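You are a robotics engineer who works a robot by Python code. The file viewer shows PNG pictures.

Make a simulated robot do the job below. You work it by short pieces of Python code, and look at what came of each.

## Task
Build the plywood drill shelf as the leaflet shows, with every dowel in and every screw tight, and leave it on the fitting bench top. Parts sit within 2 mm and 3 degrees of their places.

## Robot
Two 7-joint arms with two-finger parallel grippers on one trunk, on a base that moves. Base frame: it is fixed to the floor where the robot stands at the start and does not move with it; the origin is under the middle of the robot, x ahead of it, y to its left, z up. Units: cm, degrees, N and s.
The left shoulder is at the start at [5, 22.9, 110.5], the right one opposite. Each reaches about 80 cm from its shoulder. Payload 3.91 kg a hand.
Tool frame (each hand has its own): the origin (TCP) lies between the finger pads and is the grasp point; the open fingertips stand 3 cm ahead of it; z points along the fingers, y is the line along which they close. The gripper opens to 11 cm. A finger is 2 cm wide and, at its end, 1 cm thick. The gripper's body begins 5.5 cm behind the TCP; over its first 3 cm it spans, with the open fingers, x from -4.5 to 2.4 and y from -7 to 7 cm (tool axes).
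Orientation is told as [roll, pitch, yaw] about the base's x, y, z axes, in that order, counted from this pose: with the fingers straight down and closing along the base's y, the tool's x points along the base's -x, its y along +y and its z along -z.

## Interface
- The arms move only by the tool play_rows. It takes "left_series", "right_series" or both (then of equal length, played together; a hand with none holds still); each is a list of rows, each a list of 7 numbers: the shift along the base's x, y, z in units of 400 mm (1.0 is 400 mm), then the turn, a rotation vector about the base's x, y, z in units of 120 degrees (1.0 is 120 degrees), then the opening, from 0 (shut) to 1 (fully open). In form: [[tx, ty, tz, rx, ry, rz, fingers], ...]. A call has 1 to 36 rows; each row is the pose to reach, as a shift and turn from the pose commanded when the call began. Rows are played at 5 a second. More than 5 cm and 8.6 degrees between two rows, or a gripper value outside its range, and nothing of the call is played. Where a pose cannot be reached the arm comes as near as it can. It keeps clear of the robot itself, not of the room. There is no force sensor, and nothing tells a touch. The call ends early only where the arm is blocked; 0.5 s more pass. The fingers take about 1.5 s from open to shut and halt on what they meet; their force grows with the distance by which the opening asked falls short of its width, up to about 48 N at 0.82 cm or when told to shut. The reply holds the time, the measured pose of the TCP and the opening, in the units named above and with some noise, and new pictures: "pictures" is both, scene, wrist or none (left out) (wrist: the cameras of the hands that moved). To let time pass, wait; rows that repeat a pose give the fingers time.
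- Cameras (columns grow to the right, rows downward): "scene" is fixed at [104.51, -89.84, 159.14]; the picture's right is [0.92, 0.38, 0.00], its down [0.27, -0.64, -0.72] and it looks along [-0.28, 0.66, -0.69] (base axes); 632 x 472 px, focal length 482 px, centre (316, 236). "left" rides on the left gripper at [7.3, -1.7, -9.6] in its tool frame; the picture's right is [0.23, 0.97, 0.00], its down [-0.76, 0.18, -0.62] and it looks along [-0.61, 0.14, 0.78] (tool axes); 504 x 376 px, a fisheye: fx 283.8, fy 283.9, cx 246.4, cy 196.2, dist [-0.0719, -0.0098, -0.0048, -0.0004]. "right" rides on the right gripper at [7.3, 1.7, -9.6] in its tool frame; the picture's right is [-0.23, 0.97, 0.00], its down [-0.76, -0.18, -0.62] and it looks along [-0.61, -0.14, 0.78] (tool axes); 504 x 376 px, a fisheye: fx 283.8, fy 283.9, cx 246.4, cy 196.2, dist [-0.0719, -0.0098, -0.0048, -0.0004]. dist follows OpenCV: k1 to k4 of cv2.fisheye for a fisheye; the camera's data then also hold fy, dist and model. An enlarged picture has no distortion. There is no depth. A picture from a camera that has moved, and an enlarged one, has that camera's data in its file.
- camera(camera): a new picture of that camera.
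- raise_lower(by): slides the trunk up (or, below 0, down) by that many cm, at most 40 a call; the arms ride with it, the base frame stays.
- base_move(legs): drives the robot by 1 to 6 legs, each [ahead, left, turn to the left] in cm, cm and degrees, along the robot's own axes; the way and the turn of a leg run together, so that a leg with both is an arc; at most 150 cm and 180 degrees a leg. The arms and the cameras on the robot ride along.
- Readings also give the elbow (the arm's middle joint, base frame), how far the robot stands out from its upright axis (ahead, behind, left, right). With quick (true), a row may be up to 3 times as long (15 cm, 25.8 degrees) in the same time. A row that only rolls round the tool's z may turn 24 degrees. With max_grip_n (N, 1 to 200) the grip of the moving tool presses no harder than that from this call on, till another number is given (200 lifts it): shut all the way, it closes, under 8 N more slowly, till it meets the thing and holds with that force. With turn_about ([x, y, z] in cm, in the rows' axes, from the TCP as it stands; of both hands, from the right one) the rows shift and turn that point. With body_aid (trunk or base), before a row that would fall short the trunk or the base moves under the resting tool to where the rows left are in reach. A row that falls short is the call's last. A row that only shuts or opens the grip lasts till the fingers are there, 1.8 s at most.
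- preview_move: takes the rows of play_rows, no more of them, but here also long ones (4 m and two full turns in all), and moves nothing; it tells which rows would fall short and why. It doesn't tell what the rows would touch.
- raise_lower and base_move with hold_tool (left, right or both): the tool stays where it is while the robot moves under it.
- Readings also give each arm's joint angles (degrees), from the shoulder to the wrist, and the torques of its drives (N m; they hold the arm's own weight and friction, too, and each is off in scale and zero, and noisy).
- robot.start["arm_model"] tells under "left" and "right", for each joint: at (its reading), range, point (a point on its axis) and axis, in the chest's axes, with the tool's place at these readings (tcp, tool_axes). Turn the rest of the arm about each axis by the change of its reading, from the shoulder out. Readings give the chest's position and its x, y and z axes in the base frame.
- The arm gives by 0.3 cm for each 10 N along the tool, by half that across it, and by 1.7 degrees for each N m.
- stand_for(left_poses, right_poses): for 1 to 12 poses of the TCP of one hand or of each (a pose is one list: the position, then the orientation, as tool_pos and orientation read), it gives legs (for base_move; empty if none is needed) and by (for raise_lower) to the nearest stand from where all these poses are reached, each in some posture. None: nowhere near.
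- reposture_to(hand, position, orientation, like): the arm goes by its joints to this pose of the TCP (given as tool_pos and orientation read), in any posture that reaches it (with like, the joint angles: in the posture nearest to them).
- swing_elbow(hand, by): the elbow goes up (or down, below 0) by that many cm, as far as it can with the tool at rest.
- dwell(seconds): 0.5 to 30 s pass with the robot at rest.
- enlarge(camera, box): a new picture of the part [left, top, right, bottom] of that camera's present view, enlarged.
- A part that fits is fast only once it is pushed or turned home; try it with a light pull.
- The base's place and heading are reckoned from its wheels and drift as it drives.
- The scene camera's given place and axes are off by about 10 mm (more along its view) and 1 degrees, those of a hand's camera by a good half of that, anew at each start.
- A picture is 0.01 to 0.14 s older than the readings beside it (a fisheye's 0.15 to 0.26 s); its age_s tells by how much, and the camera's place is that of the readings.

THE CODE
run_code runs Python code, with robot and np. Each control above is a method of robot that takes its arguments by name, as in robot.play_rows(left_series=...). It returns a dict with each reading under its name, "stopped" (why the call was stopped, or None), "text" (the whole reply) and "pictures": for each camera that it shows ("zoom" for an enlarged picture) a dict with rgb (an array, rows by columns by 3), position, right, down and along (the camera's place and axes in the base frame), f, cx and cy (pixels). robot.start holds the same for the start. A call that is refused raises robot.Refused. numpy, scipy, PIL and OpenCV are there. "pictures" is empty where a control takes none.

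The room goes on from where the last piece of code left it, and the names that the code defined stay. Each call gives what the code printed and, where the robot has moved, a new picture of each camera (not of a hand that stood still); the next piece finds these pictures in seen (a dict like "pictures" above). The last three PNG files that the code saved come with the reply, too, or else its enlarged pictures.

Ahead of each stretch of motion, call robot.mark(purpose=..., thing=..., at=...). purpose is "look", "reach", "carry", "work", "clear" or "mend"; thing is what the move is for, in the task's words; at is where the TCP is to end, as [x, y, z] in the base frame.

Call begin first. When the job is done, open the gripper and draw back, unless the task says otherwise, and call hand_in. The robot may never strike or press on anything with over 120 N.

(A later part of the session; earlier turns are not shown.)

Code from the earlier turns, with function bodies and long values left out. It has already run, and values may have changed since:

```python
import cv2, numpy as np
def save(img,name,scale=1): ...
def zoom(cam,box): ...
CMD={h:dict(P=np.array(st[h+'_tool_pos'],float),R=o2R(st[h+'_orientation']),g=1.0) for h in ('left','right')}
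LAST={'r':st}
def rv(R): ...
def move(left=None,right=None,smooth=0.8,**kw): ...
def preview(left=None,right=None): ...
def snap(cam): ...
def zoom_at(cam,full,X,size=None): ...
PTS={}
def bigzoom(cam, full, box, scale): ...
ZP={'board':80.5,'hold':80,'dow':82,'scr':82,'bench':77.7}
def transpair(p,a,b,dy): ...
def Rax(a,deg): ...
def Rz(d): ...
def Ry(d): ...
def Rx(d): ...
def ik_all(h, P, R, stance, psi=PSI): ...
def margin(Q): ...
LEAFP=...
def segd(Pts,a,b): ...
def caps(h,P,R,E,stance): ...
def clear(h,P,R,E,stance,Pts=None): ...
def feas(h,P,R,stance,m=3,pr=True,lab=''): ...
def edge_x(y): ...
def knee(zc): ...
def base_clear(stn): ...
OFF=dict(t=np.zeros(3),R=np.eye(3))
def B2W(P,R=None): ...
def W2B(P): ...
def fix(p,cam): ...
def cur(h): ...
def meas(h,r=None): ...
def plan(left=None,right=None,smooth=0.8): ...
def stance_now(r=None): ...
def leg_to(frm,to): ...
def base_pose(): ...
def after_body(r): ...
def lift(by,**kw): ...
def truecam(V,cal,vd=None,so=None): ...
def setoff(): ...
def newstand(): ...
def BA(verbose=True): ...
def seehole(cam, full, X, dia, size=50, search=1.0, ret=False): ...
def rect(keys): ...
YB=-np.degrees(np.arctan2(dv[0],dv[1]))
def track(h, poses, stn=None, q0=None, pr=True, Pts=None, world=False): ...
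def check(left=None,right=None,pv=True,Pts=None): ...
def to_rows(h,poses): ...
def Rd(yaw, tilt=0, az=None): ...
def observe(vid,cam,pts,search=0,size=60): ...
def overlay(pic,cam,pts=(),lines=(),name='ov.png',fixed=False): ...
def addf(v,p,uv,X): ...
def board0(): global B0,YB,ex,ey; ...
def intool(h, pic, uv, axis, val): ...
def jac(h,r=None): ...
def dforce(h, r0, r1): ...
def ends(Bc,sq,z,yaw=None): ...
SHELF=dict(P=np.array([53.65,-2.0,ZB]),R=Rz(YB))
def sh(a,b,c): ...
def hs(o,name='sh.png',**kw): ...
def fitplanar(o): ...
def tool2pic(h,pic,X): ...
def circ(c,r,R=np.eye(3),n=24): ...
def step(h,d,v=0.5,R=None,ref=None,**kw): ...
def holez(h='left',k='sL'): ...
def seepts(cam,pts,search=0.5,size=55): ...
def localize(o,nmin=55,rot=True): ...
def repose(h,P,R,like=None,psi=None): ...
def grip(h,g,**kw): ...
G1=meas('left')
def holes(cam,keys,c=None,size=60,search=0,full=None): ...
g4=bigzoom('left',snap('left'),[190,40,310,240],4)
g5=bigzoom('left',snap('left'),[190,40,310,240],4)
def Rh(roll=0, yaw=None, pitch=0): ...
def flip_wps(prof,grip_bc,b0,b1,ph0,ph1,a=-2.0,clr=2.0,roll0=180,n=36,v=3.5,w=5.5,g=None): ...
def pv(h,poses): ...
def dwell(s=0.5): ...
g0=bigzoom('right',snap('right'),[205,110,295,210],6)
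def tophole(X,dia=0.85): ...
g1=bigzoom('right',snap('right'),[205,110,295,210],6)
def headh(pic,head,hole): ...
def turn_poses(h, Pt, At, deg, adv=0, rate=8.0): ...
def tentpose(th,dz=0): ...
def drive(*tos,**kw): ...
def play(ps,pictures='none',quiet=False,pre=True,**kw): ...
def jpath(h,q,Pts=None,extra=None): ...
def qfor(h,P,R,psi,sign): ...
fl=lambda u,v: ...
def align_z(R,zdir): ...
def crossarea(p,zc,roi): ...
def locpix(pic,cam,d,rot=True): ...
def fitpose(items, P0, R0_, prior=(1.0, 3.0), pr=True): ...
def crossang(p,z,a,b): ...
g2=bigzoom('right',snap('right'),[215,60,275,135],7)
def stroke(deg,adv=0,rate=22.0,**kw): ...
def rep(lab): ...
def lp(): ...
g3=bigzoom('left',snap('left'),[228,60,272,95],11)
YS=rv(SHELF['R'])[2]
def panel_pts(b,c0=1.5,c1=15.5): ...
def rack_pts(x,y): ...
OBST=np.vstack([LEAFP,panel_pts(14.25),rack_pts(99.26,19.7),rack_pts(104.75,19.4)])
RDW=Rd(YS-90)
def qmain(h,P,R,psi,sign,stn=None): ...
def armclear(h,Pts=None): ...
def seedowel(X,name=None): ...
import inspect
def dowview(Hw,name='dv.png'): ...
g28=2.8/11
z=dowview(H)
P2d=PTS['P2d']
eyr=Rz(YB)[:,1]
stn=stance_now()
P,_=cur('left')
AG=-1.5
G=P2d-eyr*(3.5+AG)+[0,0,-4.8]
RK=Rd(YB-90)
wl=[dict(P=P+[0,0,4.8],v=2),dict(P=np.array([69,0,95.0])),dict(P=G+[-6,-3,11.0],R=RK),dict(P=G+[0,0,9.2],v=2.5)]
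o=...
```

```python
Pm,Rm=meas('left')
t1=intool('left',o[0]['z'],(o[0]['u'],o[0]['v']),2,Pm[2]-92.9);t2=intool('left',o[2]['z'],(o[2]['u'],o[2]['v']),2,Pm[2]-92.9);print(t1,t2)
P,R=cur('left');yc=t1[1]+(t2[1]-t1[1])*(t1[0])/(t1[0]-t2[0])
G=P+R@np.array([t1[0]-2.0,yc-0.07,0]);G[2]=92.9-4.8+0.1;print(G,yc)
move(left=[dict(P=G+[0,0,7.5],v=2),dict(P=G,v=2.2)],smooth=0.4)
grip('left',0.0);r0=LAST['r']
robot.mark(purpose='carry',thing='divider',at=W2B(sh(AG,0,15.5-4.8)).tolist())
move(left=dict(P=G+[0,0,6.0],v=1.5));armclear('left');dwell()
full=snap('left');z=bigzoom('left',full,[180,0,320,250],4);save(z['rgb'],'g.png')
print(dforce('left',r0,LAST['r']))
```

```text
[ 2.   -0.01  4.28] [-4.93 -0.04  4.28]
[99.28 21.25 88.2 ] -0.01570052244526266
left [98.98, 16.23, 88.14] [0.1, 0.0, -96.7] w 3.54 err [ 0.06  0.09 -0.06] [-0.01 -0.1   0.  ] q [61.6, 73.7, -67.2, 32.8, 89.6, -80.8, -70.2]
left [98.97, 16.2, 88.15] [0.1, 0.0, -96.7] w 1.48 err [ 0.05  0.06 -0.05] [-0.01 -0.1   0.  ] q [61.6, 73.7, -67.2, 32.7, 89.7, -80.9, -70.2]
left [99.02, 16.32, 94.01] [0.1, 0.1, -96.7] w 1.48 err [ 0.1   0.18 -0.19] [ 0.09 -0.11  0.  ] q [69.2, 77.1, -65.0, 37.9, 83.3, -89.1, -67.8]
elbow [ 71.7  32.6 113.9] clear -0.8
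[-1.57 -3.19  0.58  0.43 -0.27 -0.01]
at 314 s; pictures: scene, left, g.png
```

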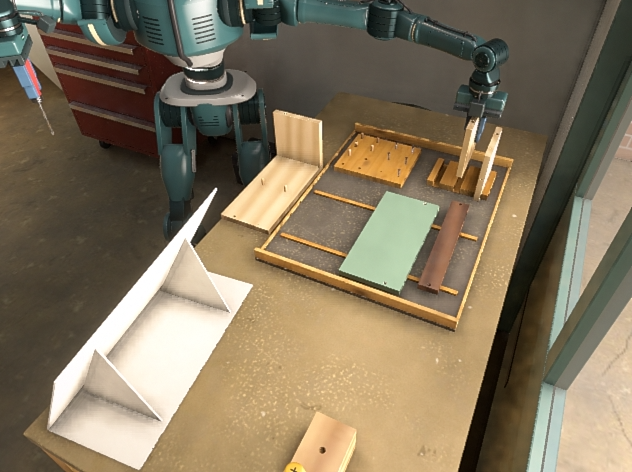

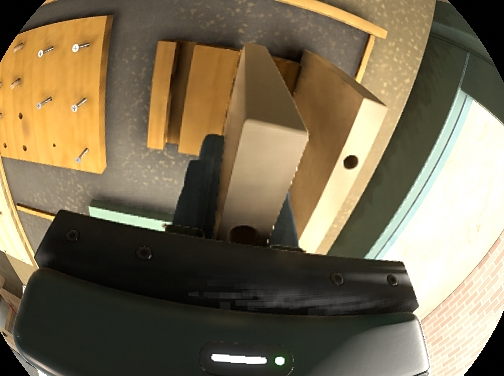

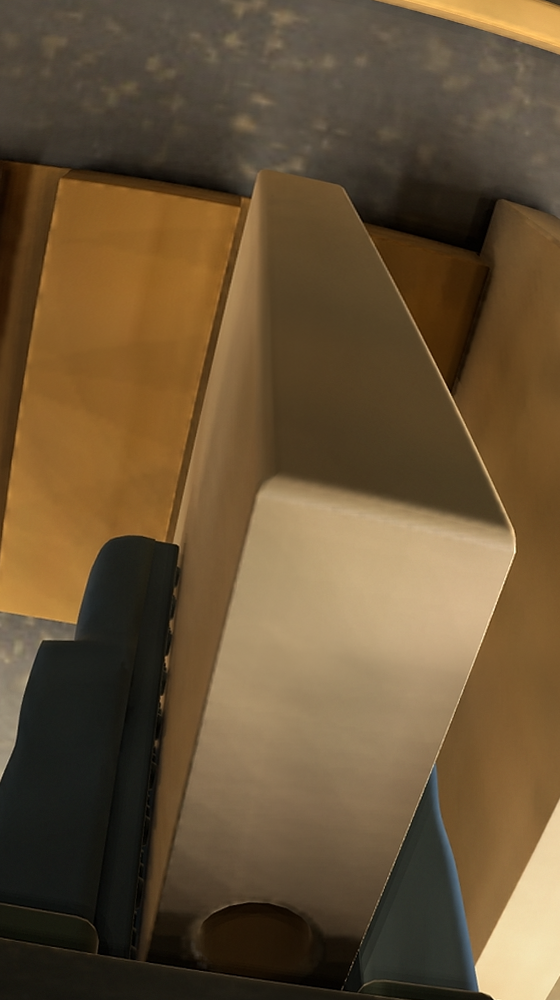

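```python
for uv,zz in (((258,169),9.25),((345,186),9.25),((264,474),-4.75),((517,533),-4.75),((256,937),-4.75)): print(intool('left',z,uv,2,zz))
RS_=Rd(YS);T=sh(AG,0,15.5-4.8)+[0,0.15,0]
wl=[dict(P=G+[-9,-1,6.0]),dict(P=np.array([80,8,94.2]),R=Rd(-50)),dict(P=np.array([68,-2.5,93.6]),R=RS_),dict(P=T+[0,0,3.6],R=RS_)]
ps=plan(left=wl);out=track('left',ps['left'],Pts=np.r_[LEAFP,panel_pts(14.25)]);preview(left=wl)
# swept panel vs left side
Lp=panel_pts(14.25);mn=9e9
for P,R,g in ps['left']:
    P,R=B2W(P,R);pp=np.array([P+R@np.array([x,0,zz]) for x in np.linspace(-8.5,5.5,8) for zz in (9.2,0)])
    mn=min(mn,np.linalg.norm(pp[:,None]-Lp[None],axis=2).min())
print('panel clearance',mn)
```

```text
[ 5.43 -0.73  9.25]
[5.46 0.78 9.25]
[ 5.42 -0.69 -4.75]
[ 5.41  0.77 -4.75]
[ 1.96  0.03 -4.75]
left n 21 min margin 4.3 min clear 6.5 max jump 35 end q [44.0, 48.0, -46.0, 124.0, 68.0, -110.0, 122.0] E [ 67.4  22.4 101.4] psi -118.0
every row is in reach
panel clearance 10.141568449601113
at 314 s; pictures: scene
```

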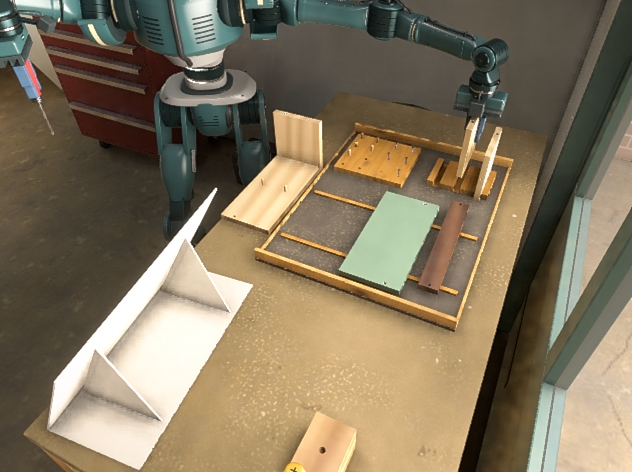

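```python
move(left=wl);armclear('left',np.r_[LEAFP,panel_pts(14.25)]);dwell()
full=snap('left');z=bigzoom('left',full,[130,0,370,200],4)
bl=[sh(-7,-15,1.5),sh(-7,15,1.5)]
overlay(z,'left',[sh(-3.5,0,3.5),sh(3.5,0,3.5),sh(-3.5,-14.25,1.5)],[bl,[sh(-7,-.75,1.5),sh(7,-.75,1.5)],[sh(-7,.75,1.5),sh(7,.75,1.5)]],name='g.png')
S=snap('scene');zs=zoom_at('scene',fix(S,'scene'),sh(0,0,4),104);save(zs['rgb'],'s.png')
```

```text
left [50.52, -3.99, 91.98] [0.1, 0.1, -7.3] w 1.48 err [ 0.02  0.09 -0.14] [ 0.11  0.09 -0.2 ] q [68.2, 56.6, -74.6, 124.3, 78.6, -94.0, 127.4]
elbow [ 70.4  22.4 109.3] clear 8.8
at 320 s; pictures: scene, left, g.png, s.png
```

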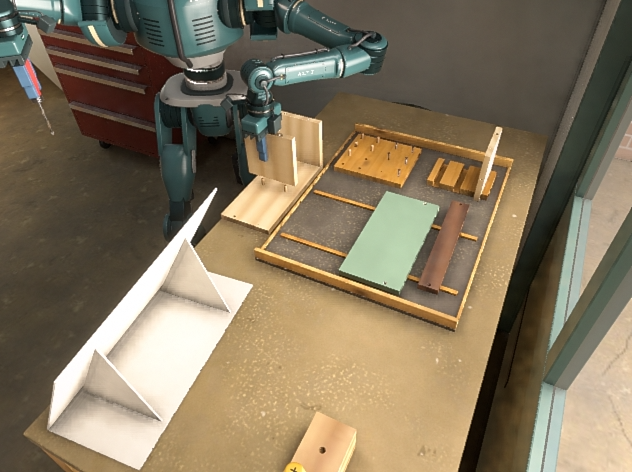

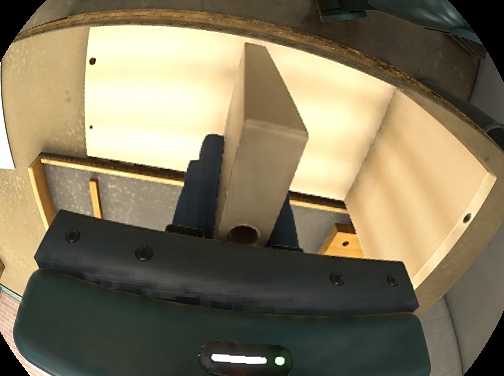

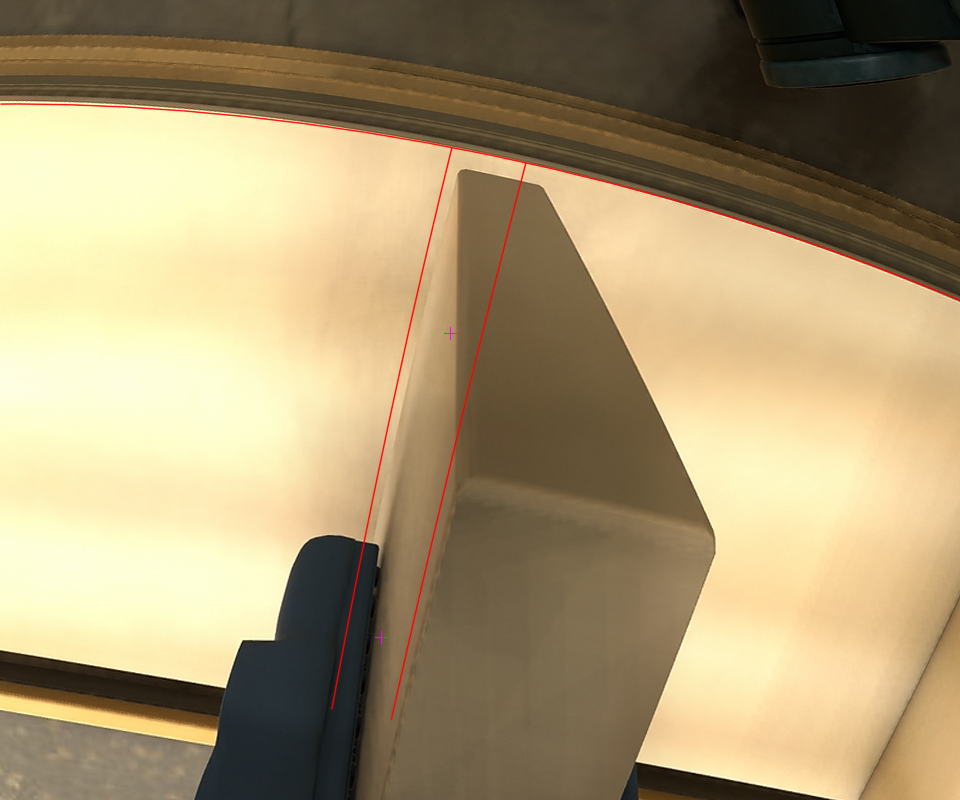

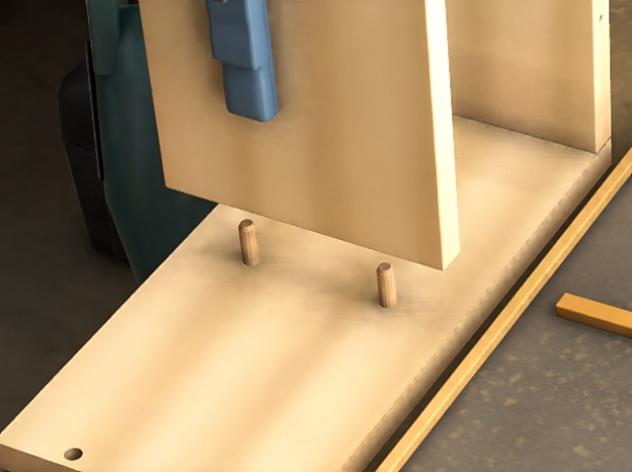

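```python
o=seepts('left',[('dR',sh(-3.5,-14.25,1.5),0.8),('sR',sh(3.5,-14.25,1.5),0.45),('dLt',sh(-3.5,14.25,15.5),0.8)],search=0.4,size=60)
ff=fix(full,'left');zc=[]
for m in [(-7,13.5,1.5),(7,13.5,1.5),(-7,-15,1.5)]:
    q=zoom_at('left',ff,sh(*m),40);zc.append(q)
ims=[overlay(a['z'],'left',[a['X']],name=None) for a in o]+[overlay(q,'left',[sh(*m)],name=None) for q,m in zip(zc,[(-7,13.5,1.5),(7,13.5,1.5),(-7,-15,1.5)])]
save(np.concatenate([np.concatenate(ims[:3],1),np.concatenate(ims[3:],1)],0),'sh.png')
```

```text
left dR 72 [ 48.92 -15.4   79.32] d [-0.08  0.33  0.  ]
left sR 72 [ 55.88 -15.93  79.32] d [-0.11  0.29  0.  ]
left dLt 64 [51.   12.65 93.32] d [-0.02 -0.04  0.  ]
at 320 s; pictures: sh.png
```

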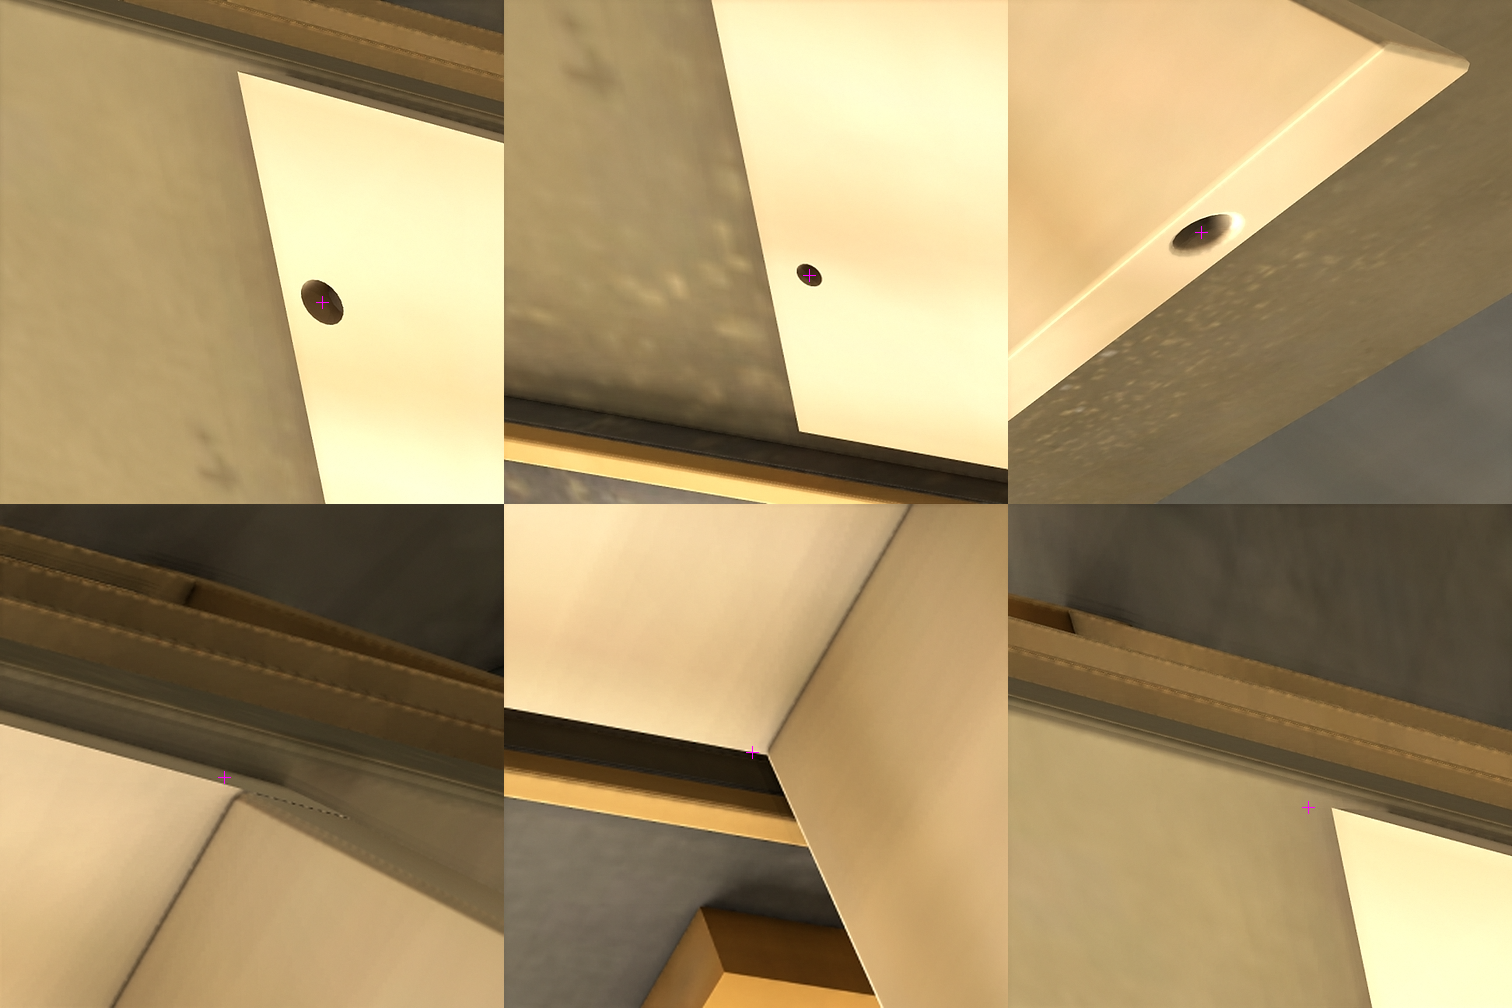

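```python
def tfit(h,items,prior=(1.0,3.0)):
    Pm,Rm=meas(h);P0=Rm.T@(SHELF['P']-Pm);R0_=Rm.T@SHELF['R']
    return fitpose([(tool2pic(h,p,None),uv,m) for p,uv,m in items],P0,R0_,prior)
its=[(o[0]['z'],(o[0]['u'],o[0]['v']),(-3.5,-14.25,1.5)),(o[1]['z'],(o[1]['u'],o[1]['v']),(3.5,-14.25,1.5)),(o[2]['z'],(198,234),(-3.5,14.25,15.5)),
     (zc[0],(241,286),(-7,13.5,1.5)),(zc[1],(263,250),(7,13.5,1.5)),(zc[2],(324,304),(-7,-15,1.5)),(o[1]['z'],(295,431),(7,-15,1.5))]
Pt,Rt=tfit('left',its)
for m in [(-3.5,0,3.5),(3.5,0,3.5),(-7,0,1.5)]: print(m,Pt+Rt@np.array(m))
print(Rt.round(4))
for uv,zz in (((458,169),9.25),((545,186),9.25),((464,474),-4.75),((717,533),-4.75)): print(intool('left',z,uv,2,zz))
```

```text
fit d [ 0.05  0.41 -0.05 -0.03  0.03  0.33] rms mm 0.18 sd [0.01 0.02 0.01 0.13 0.08 0.05]
(-3.5, 0, 3.5) [ 2.    0.18 10.64]
(3.5, 0, 3.5) [-5.    0.16 10.64]
(-7, 0, 1.5) [ 5.5   0.19 12.65]
[[-1. -0.  0.]
 [-0.  1. -0.]
 [-0. -0. -1.]]
[ 5.43 -0.73  9.25]
[5.46 0.78 9.25]
[ 5.42 -0.69 -4.75]
[ 5.41  0.77 -4.75]
at 320 s; pictures: none, as the robot has not moved
```

```python
P,R=cur('left');d=R@np.array([0.06,0.145,0]);r0=LAST['r']
robot.mark(purpose='work',thing='divider',at=W2B(sh(AG,0,15.5-4.8)).tolist())
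move(left=[dict(P=P+d+[0,0,-0.7],v=0.7),dict(P=P+d+[0,0,-2.1],v=0.4)],smooth=0.3,quiet=True);dwell()
step0=lambda h='left':print('cmd',cur(h)[0],'meas',meas(h)[0],'err',meas(h)[0]-cur(h)[0],'rot',rv(meas(h)[1]@cur(h)[1].T),'F',dforce(h,r0,LAST['r']).round(1))
step0()
S=snap('scene');zs=zoom_at('scene',fix(S,'scene'),sh(0,0,4),104);save(zs['rgb'],'s.png')
full=snap('left');z=bigzoom('left',full,[200,0,320,150],5);save(z['rgb'],'g.png')
```

```text
cmd [51.96 -1.36 90.02] meas [51.98 -1.32 90.18] err [0.02 0.04 0.16] rot [ 0.   0.  -0.2] F [-0.1  1.  -5.1 -0.3  0.   0.1]
at 322 s; pictures: scene, left, s.png, g.png
```

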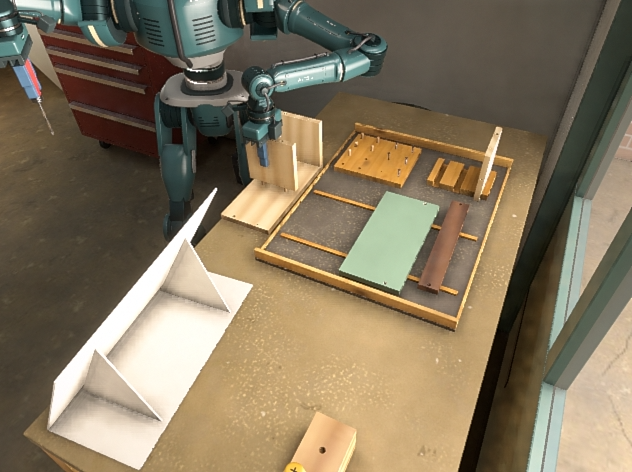

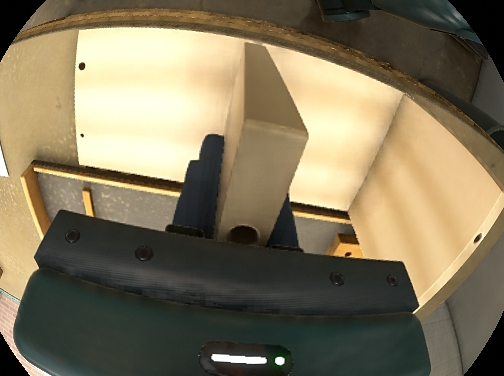

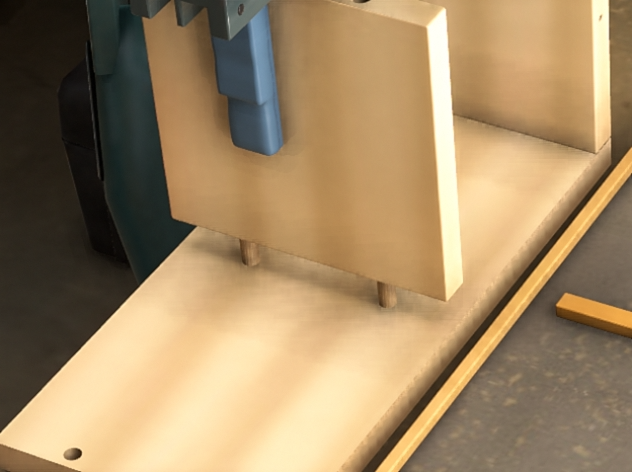

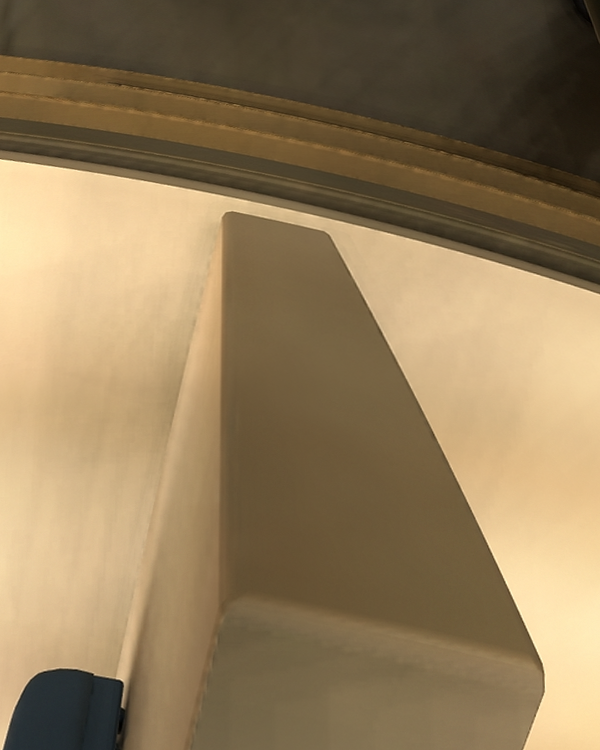

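```python
step('left',[0,0,-4.0],v=0.5,ref=r0);dwell();step0()
S=snap('scene');zs=zoom_at('scene',fix(S,'scene'),sh(0,0,4),104);save(zs['rgb'],'s.png')
```

```text
left cmd [51.96 -1.36 86.02] meas [51.95 -1.28 88.51] err [-0.    0.08  2.49] rot [-0.11 -0.19 -0.2 ] w 1.48 F [ -2.8  -7.2 -53.7]
cmd [51.96 -1.36 86.02] meas [51.95 -1.28 88.51] err [-0.    0.08  2.49] rot [-0.01 -0.2  -0.2 ] F [ -3.3  -7.8 -53.8  -0.3  -0.2   0.1]
at 324 s; pictures: scene, left, s.png
```

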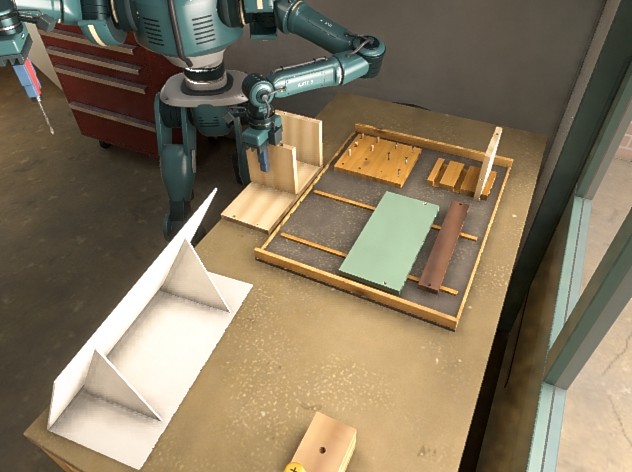

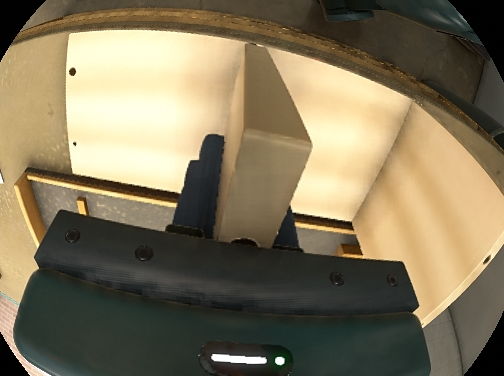

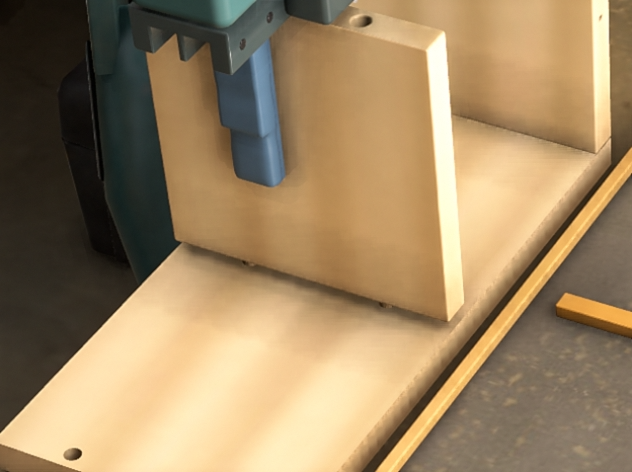

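```python
step('left',[0,0.04,-1.9],v=0.45,ref=r0);dwell();step0()
S=snap('scene');zs=zoom_at('scene',fix(S,'scene'),sh(0,0,2),70);save(zs['rgb'],'s.png')
full=snap('left');z=bigzoom('left',full,[215,20,295,100],7);save(z['rgb'],'g.png')
```

```text
left [50.58, -4.11, 88.39] [-0.2, 0.0, -7.2] w 1.48 err [ 0.12 -0.22  4.27] [-0.2   0.02 -0.1 ] q [63.7, 56.0, -76.2, 122.5, 73.3, -90.8, 126.4]
STOPPED stopped in row 3 (left hand): the arm was blocked; the commanded pose is now the measured one
time: 324.9
left_tool_pos: [50.58, -4.11, 88.39]
left_orientation: [-0.2, 0.0, -7.2]
left_width: 1.48
left_joint angles: [63.7, 56.0, -76.2, 122.5, 73.3, -90.8, 126.4]
left_joint torques: [7.81, 1.44, 4.2, 1.41, 0.31, 0.09, 0.02]
left_elbow: [69.68, 18.69, 107.59]
right_tool_pos: [7.43, -25.05, 114.04]
right_orientation: [-0.2, -0.3, -145.1]
right_width: 2.67
right_joint angles: [122.5, 56.6, -98.3, 105.5, -67.8, 103.6, -53.7]
right_joint torques: [11.09, -2.67, 5.99, -3.04, -0.08, -0.19, -0.02]
right_elbow: [-19.56, -14.12, 125.47]
left joints allow a turn about the tool's z of: [300.0, -50.0]
trunk travel left (down, up): [-37.7, 12.6]
robot x, y, heading: [17.34, 22.33, -69.0]
stands out: [46.9, 29.5, 53.9, 54.2]
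chest position: [17.55, 22.52, 115.52]
chest axes: [[0.3579, -0.9338, 0.0005], [0.9338, 0.3579, 0.0001], [-0.0003, 0.0004, 1.0]]
stopped in row 3 (left hand): the arm was blocked; the commanded pose is now the measured one
Traceback (most recent call last):
  File "code129", line 1, in <module>
    step('left',[0,0.04,-1.9],v=0.45,ref=r0);dwell();step0()
    ~~~~^^^^^^^^^^^^^^^^^^^^^^^^^^^^^^^^^^^^
  File "code39", line 5, in step
    r=move(**{h:w},quiet=True,**kw);Pm,Rm=meas(h);P,R0_=cur(h)
  File "code8", line 64, in move
    def move(left=None,right=None,smooth=0.8,**kw): return play(plan(left,right,smooth),**kw)
                                                           ~~~~^^^^^^^^^^^^^^^^^^^^^^^^^^^^^^
  File "code79", line 17, in play
    raise RuntimeError('stopped: '+str(r['stopped']))
RuntimeError: stopped: stopped in row 3 (left hand): the arm was blocked; the commanded pose is now the measured one
at 325 s; pictures: scene
```

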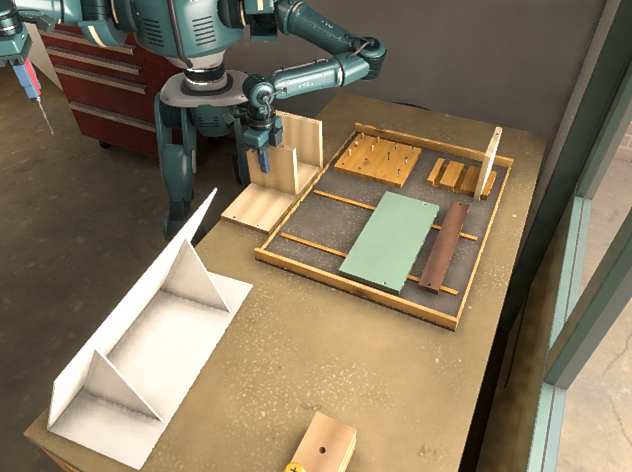

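```python
dwell();step0();print(LAST['r']['chest position'],r0['chest position'])
S=snap('scene');zs=zoom_at('scene',fix(S,'scene'),sh(0,0,2),70)
overlay(zs,'scene',[],[[sh(-7,-.75+.27,1.5),sh(7,-.75+.27,1.5)]],name='s.png');save(zs['rgb'],'s2.png',2)
full=snap('left');z=bigzoom('left',full,[215,20,325,160],6);save(z['rgb'],'g.png')
print(robot.start['text'][:1500])
```

```text
cmd [52.09 -1.53 88.39] meas [52.09 -1.53 88.39] err [0. 0. 0.] rot [-0.  -0.  -0.1] F [-2.8  2.5 -2.1 -0.1 -0.4  0.1]
[17.62, 22.51, 115.69] [17.57, 22.59, 115.67]
time: 0.0
left_tool_pos: [53.18, 18.61, 104.01]
left_orientation: [0.0, -0.1, 0.0]
left_width: 11.0
left_joint angles: [99.9, 33.1, -82.5, 78.0, -84.4, 104.2, -133.9]
left_joint torques: [13.24, 0.03, 6.21, -1.03, 0.01, 0.08, -0.03]
left_elbow: [31.78, 38.3, 115.79]
right_tool_pos: [37.21, -18.97, 106.88]
right_orientation: [0.0, 0.0, 0.0]
right_width: 11.0
right_joint angles: [92.9, 46.4, -62.8, 115.8, -74.3, 115.2, -106.6]
right_joint torques: [11.35, 0.2, 5.15, -2.47, 0.01, -0.12, -0.03]
right_elbow: [27.82, -43.93, 112.46]
trunk travel left (down, up): [-32.5, 17.8]
robot x, y, heading: [0.07, 0.07, -0.2]
stands out: [58.0, 29.5, 44.8, 51.0]
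chest position: [-0.09, 0.03, 110.5]
chest axes: [[1.0, 0.0, 0.0], [0.0, 1.0, 0.0], [0.0, 0.0, 1.0]]
at 325 s; pictures: scene, s.png, s2.png, g.png
```

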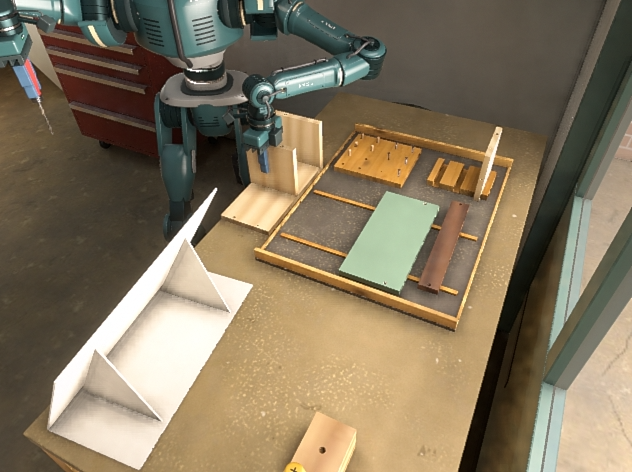

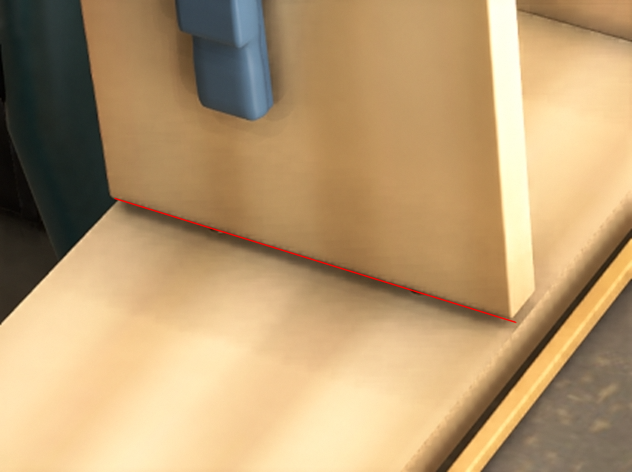

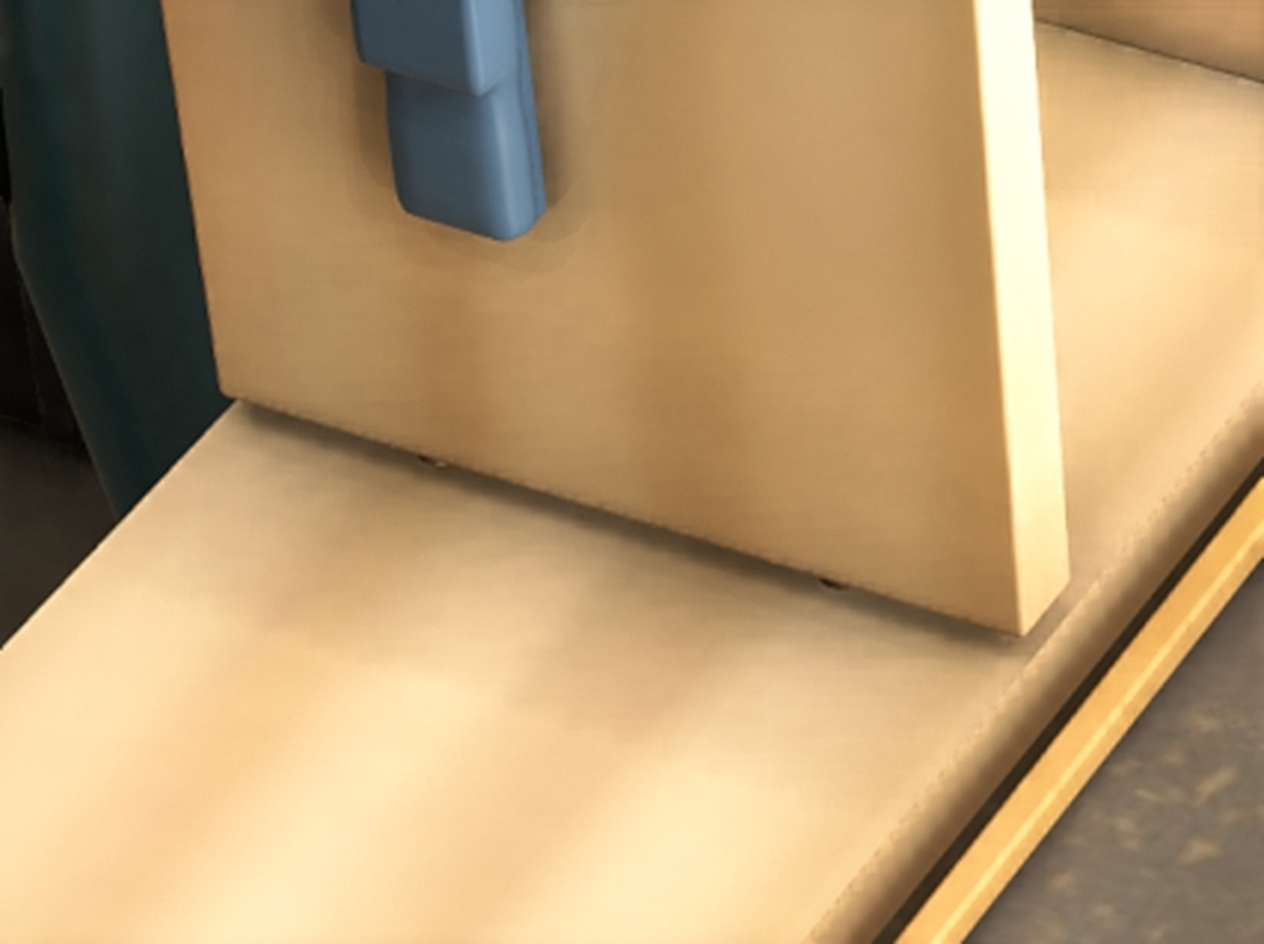

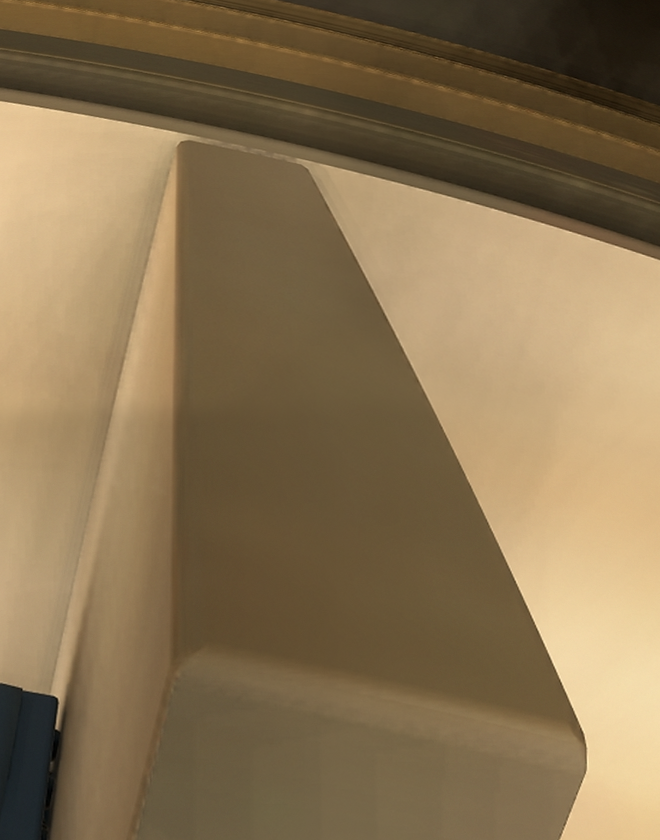

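```python
def shove(h,pre,peak,hold=2,back=None,dirn=(0,0,-1),extra={}):
    # preload, one short firm push, ease off; distances in cm along dirn from the present command
    u=OFF['R'].T@np.array(dirn,float);hs_=[h] if isinstance(h,str) else h
    ds=([pre*0.35,pre*0.75,pre,pre] if pre else [])+[peak]*hold+[pre if back is None else back]
    ps={k:[(CMD[k]['P']+u*d,CMD[k]['R'],CMD[k]['g']) for d in ds] for k in hs_}
    try: r=play(ps,quiet=True,pre=False)
    except RuntimeError as e: print(e)
robot.mark(purpose='work',thing='divider',at=W2B(sh(AG,0,15.5-5.4)).tolist())
shove('left',2.3,4.5,back=1.0);dwell();step0()
S=snap('scene');zs=zoom_at('scene',fix(S,'scene'),sh(0,0,2),70);save(zs['rgb'],'s2.png',2)
```

```text
left [50.58, -4.21, 88.01] [0.0, -0.4, -7.4] w 1.48 err [ 0.   -0.1   0.62] [ 0.15 -0.42 -0.2 ] q [62.6, 55.5, -76.0, 121.4, 72.3, -90.5, 125.7]
STOPPED stopped in row 6 (left hand): the arm was blocked; the commanded pose is now the measured one
time: 326.9
left_tool_pos: [50.58, -4.21, 88.01]
left_orientation: [0.0, -0.4, -7.4]
left_width: 1.48
left_joint angles: [62.6, 55.5, -76.0, 121.4, 72.3, -90.5, 125.7]
left_joint torques: [-1.48, 1.32, -4.34, -2.58, 0.04, 0.46, 0.03]
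left_elbow: [69.77, 18.49, 107.14]
right_tool_pos: [7.03, -24.89, 113.9]
right_orientation: [0.2, -0.4, -145.1]
right_width: 2.67
right_joint angles: [122.1, 56.7, -98.4, 105.8, -68.1, 103.2, -53.6]
right_joint torques: [10.74, -3.19, 5.78, -3.28, 0.02, -0.09, -0.03]
right_elbow: [-19.67, -14.15, 125.54]
left joints allow a turn about the tool's z of: [300.0, -50.0]
trunk travel left (down, up): [-37.7, 12.6]
robot x, y, heading: [17.34, 22.36, -69.0]
stands out: [46.6, 29.5, 53.6, 54.4]
chest position: [17.3, 22.91, 115.6]
chest axes: [[0.3582, -0.9336, 0.0046], [0.9336, 0.3582, 0.0017], [-0.0032, 0.0037, 1.0]]
stopped in row 6 (left hand): the arm was blocked; the commanded pose is now the measured one
stopped: stopped in row 6 (left hand): the arm was blocked; the commanded pose is now the measured one
cmd [52.09 -1.63 88.01] meas [52.21 -1.74 88.09] err [ 0.12 -0.11  0.08] rot [0.02 0.3  0.1 ] F [-0.2  3.3  2.9 -0.7 -0.2  0.1]
at 327 s; pictures: scene, left, s2.png
```

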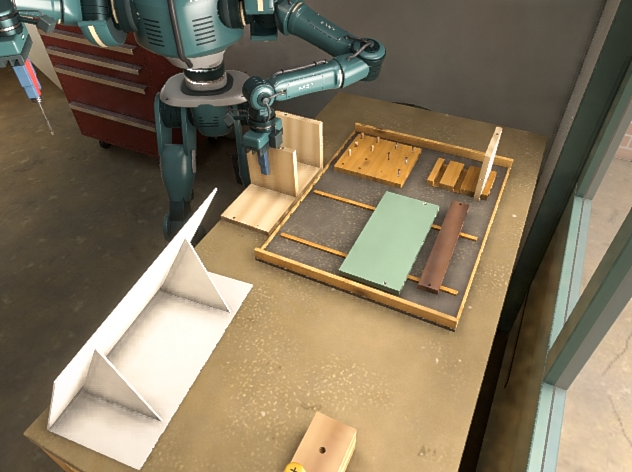

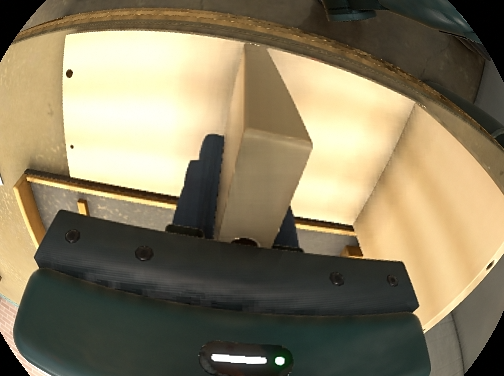

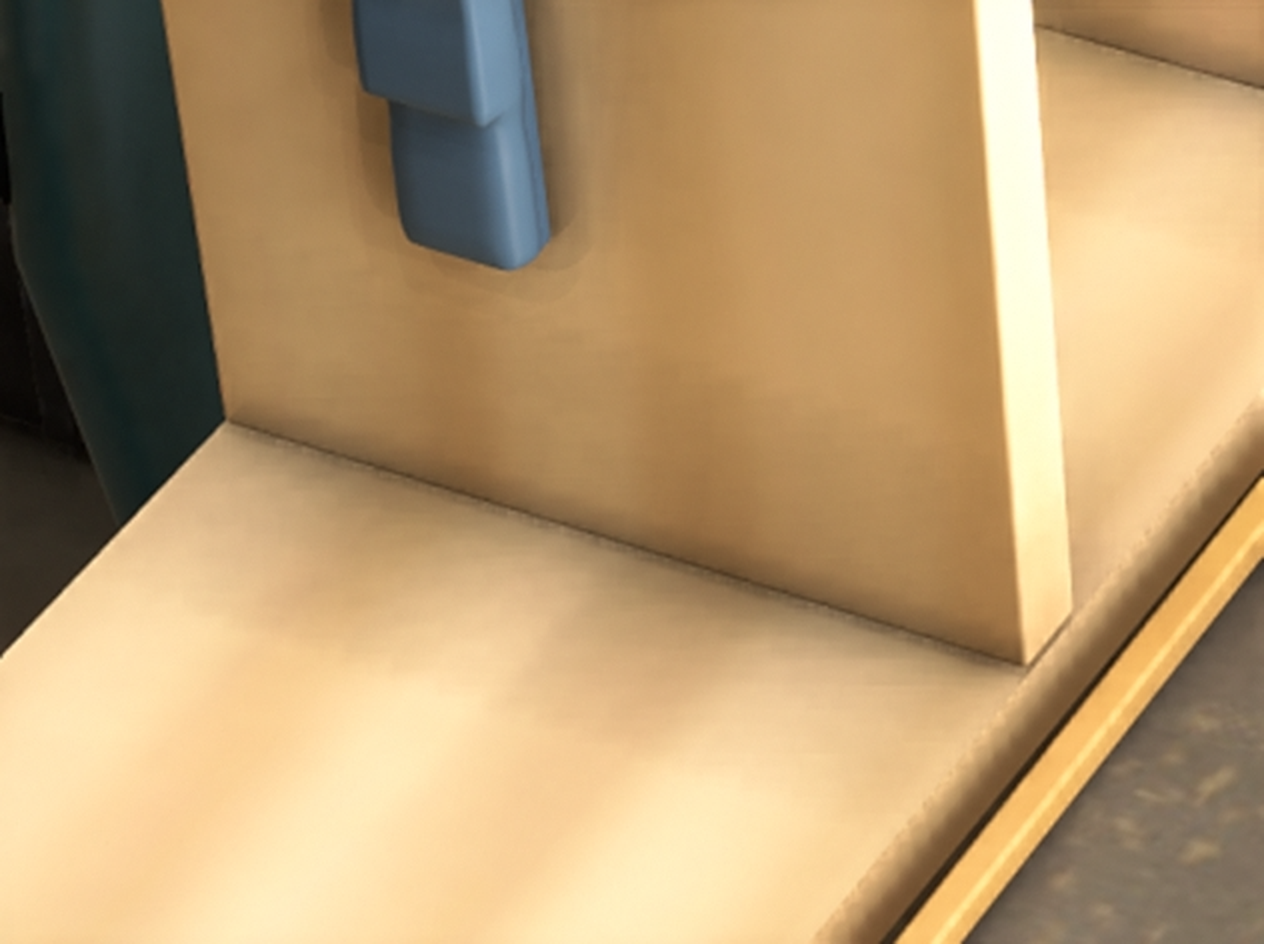

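```python
OBST=np.r_[LEAFP,panel_pts(14.25),panel_pts(0),rack_pts(104.75,19.4)]
P,_=cur('left')
robot.mark(purpose='clear',thing='divider',at=W2B(P+[0,0,9.5]).tolist())
grip('left',3.6/11)
D=PTS['D6']+[-0.05,0,0]
robot.mark(purpose='reach',thing='dowel',at=W2B(D+[0,0,1.9]).tolist())
wl=[dict(P=P+[0,0,8.0],v=3),dict(P=P+[1.5,0.3,10.3],v=3),dict(P=np.array([66,12,98.3]),R=Rd(YS-55)),dict(P=D+[0,-0.5,7.5],R=RDW,g=g28),dict(P=D+[0,0,4.8],v=2),dict(P=D+[0,0,1.9],v=1.6)]
check(left=wl,Pts=OBST)
move(left=wl);armclear('left')
z=zoom('left',[200,90,300,190]);save(z['rgb'],'g.png')
```

```text
left [50.59, -4.34, 88.26] [0.0, -0.1, -7.3] w 3.58 err [ 0.01 -0.13  0.25] [0.04 0.3  0.1 ] q [62.7, 55.6, -75.5, 121.8, 72.7, -90.9, 125.8]
left n 21 min margin 14.4 min clear -1.3 max jump 23 end q [91.0, 111.0, -117.0, 117.0, 77.0, -68.0, -19.0] E [ 63.7  48.9 114.6] psi -76.0
every row is in reach
left [72.73, 18.92, 83.92] [0.3, 0.3, -97.1] w 2.82 err [ 0.09 -0.2   0.07] [ 0.26 -0.33  0.  ] q [57.8, 108.0, -92.2, 117.3, 82.7, -56.6, -16.6]
elbow [ 65.3  46.3 119.7] clear 8.9
at 333 s; pictures: scene, left, g.png
```

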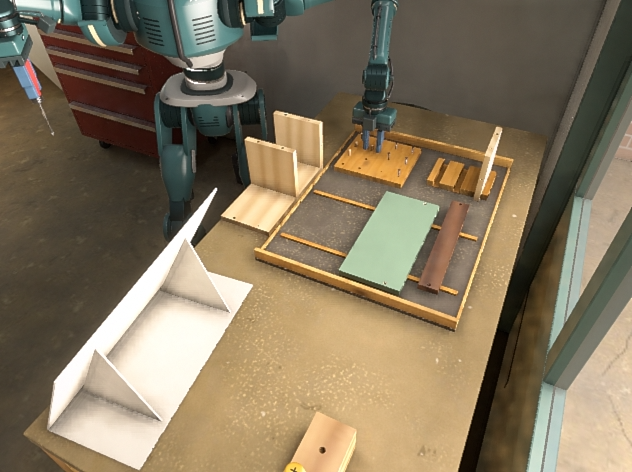

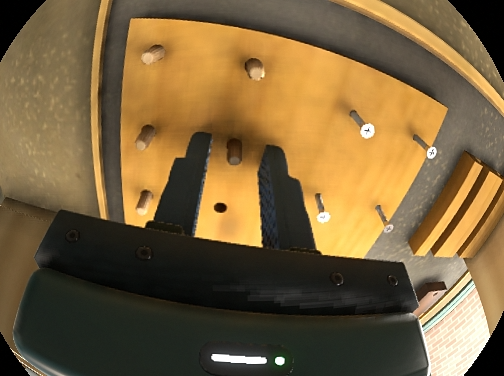

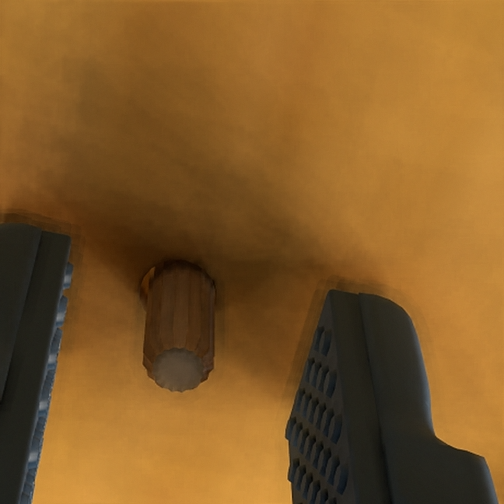

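```python
P,_=cur('left');P=P+[-0.11,0.14,-0.15]
H=sh(-3.5,-14.25,1.5)+[-0.06,0.15,0]
move(left=[dict(P=P,g=0.0,gv=0.26),dict(n=3)],smooth=0,quiet=True);print(LAST['r']['left_width'])
robot.mark(purpose='carry',thing='dowel',at=W2B(H+[0,0,3.7]).tolist())
wl=[dict(P=P+[0,0,3.6],v=1.6),dict(P=np.array([72.5,12,90.0])),dict(P=np.array([70.5,-11,91.0])),dict(P=np.array([62,-16,90.0])),dict(P=H+[1.0,0,7.6]),dict(P=H+[0,0,5.9],v=1.5)]
check(left=wl,Pts=OBST)
ps=plan(left=wl);out=track('left',ps['left'],Pts=OBST,pr=False)
for a in out: print(a[5].round(),a[0].round(),a[1].round(),a[2],round(a[3],1))
```

```text
0.62
left n 19 min margin 24.3 min clear 4.0 max jump 8 end q [76.0, 31.0, -92.0, 90.0, 78.0, -81.0, 32.0] E [ 64.6   9.6 109.2] psi -92.0
every row is in reach
[73. 23. 84.] [ 57. 109. -91. 118.  84. -56. -17.] [ 65.  47. 120.] -62.0 9.1
[73. 23. 86.] [ 58. 111. -90. 119.  85. -59. -18.] [ 65.  47. 121.] -64.0 9.1
[73. 22. 87.] [ 62. 110. -88. 120.  85. -63. -17.] [ 65.  47. 120.] -68.0 8.2
[73. 18. 88.] [ 61. 105. -84. 119.  86. -68. -13.] [ 66.  45. 119.] -72.0 6.3
[73. 14. 89.] [ 68.  99. -85. 117.  85. -74.  -9.] [ 68.  43. 117.] -78.0 5.0
[72. 11. 90.] [ 77.  92. -90. 113.  85. -78.  -6.] [ 69.  40. 116.] -82.0 5.3
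[72.  7. 90.] [ 78.  85. -90. 109.  85. -80.  -3.] [ 71.  36. 115.] -84.0 6.8
[72.  3. 90.] [ 78.  77. -88. 104.  85. -81.  -1.] [ 71.  32. 114.] -86.0 6.5
[71. -1. 91.] [ 78.  70. -86.  98.  85. -83.   0.] [ 72.  29. 113.] -88.0 5.4
[71. -5. 91.] [ 78.  63. -85.  92.  84. -85.   0.] [ 71.  25. 113.] -90.0 6.0
[70. -9. 91.] [ 78.  56. -83.  84.  84. -86.   0.] [ 71.  21. 112.] -92.0 7.7
[ 69. -12.  91.] [ 79.  50. -85.  80.  84. -86.   2.] [ 70.  18. 112.] -92.0 7.6
[ 65. -14.  90.] [ 80.  46. -86.  80.  84. -86.   6.] [ 69.  16. 112.] -92.0 6.3
[ 62. -15.  90.] [ 80.  42. -87.  81.  83. -85.  11.] [ 68.  14. 112.] -92.0 6.0
[ 58. -16.  89.] [ 79.  39. -88.  84.  82. -84.  17.] [ 67.  13. 111.] -92.0 5.9
[ 54. -16.  88.] [ 78.  36. -89.  88.  81. -84.  23.] [ 66.  12. 111.] -92.0 5.4
[ 51. -16.  87.] [ 78.  34. -90.  90.  80. -83.  29.] [ 66.  10. 110.] -92.0 4.9
[ 49. -16.  86.] [ 77.  32. -91.  90.  79. -82.  31.] [ 65.  10. 110.] -92.0 4.3
[ 49. -16.  85.] [ 76.  31. -92.  90.  78. -81.  32.] [ 65.  10. 109.] -92.0 4.0
at 334 s; pictures: scene, left
```

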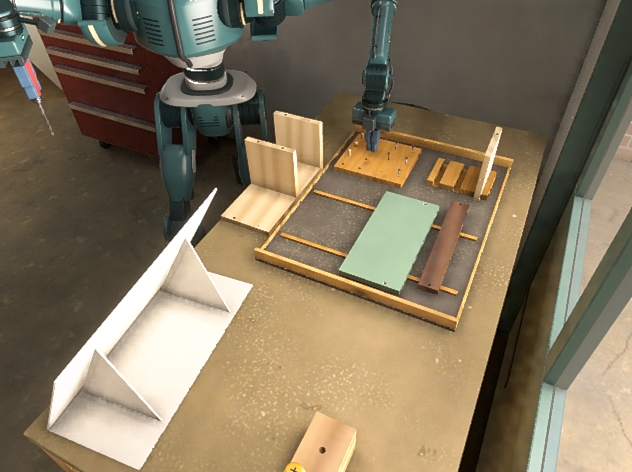

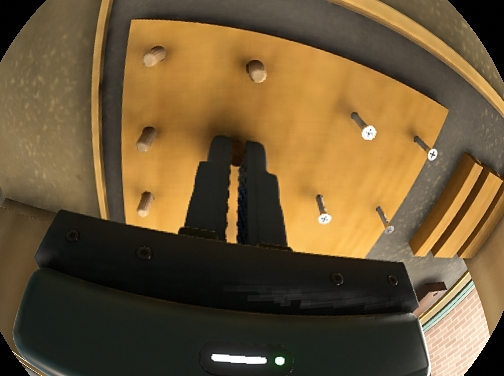

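```python
move(left=wl);armclear('left');dwell();r0=LAST['r']
z=dowview(H)
```

```text
left [46.87, -18.17, 85.29] [-0.1, 0.2, -97.0] w 0.62 err [ 0.17 -0.2   0.07] [0.21 0.07 0.1 ] q [68.2, 30.5, -80.1, 89.3, 71.4, -88.4, 29.6]
elbow [ 63.8  10.4 105.9] clear 4.3
at 339 s; pictures: scene, left, dv.png
```

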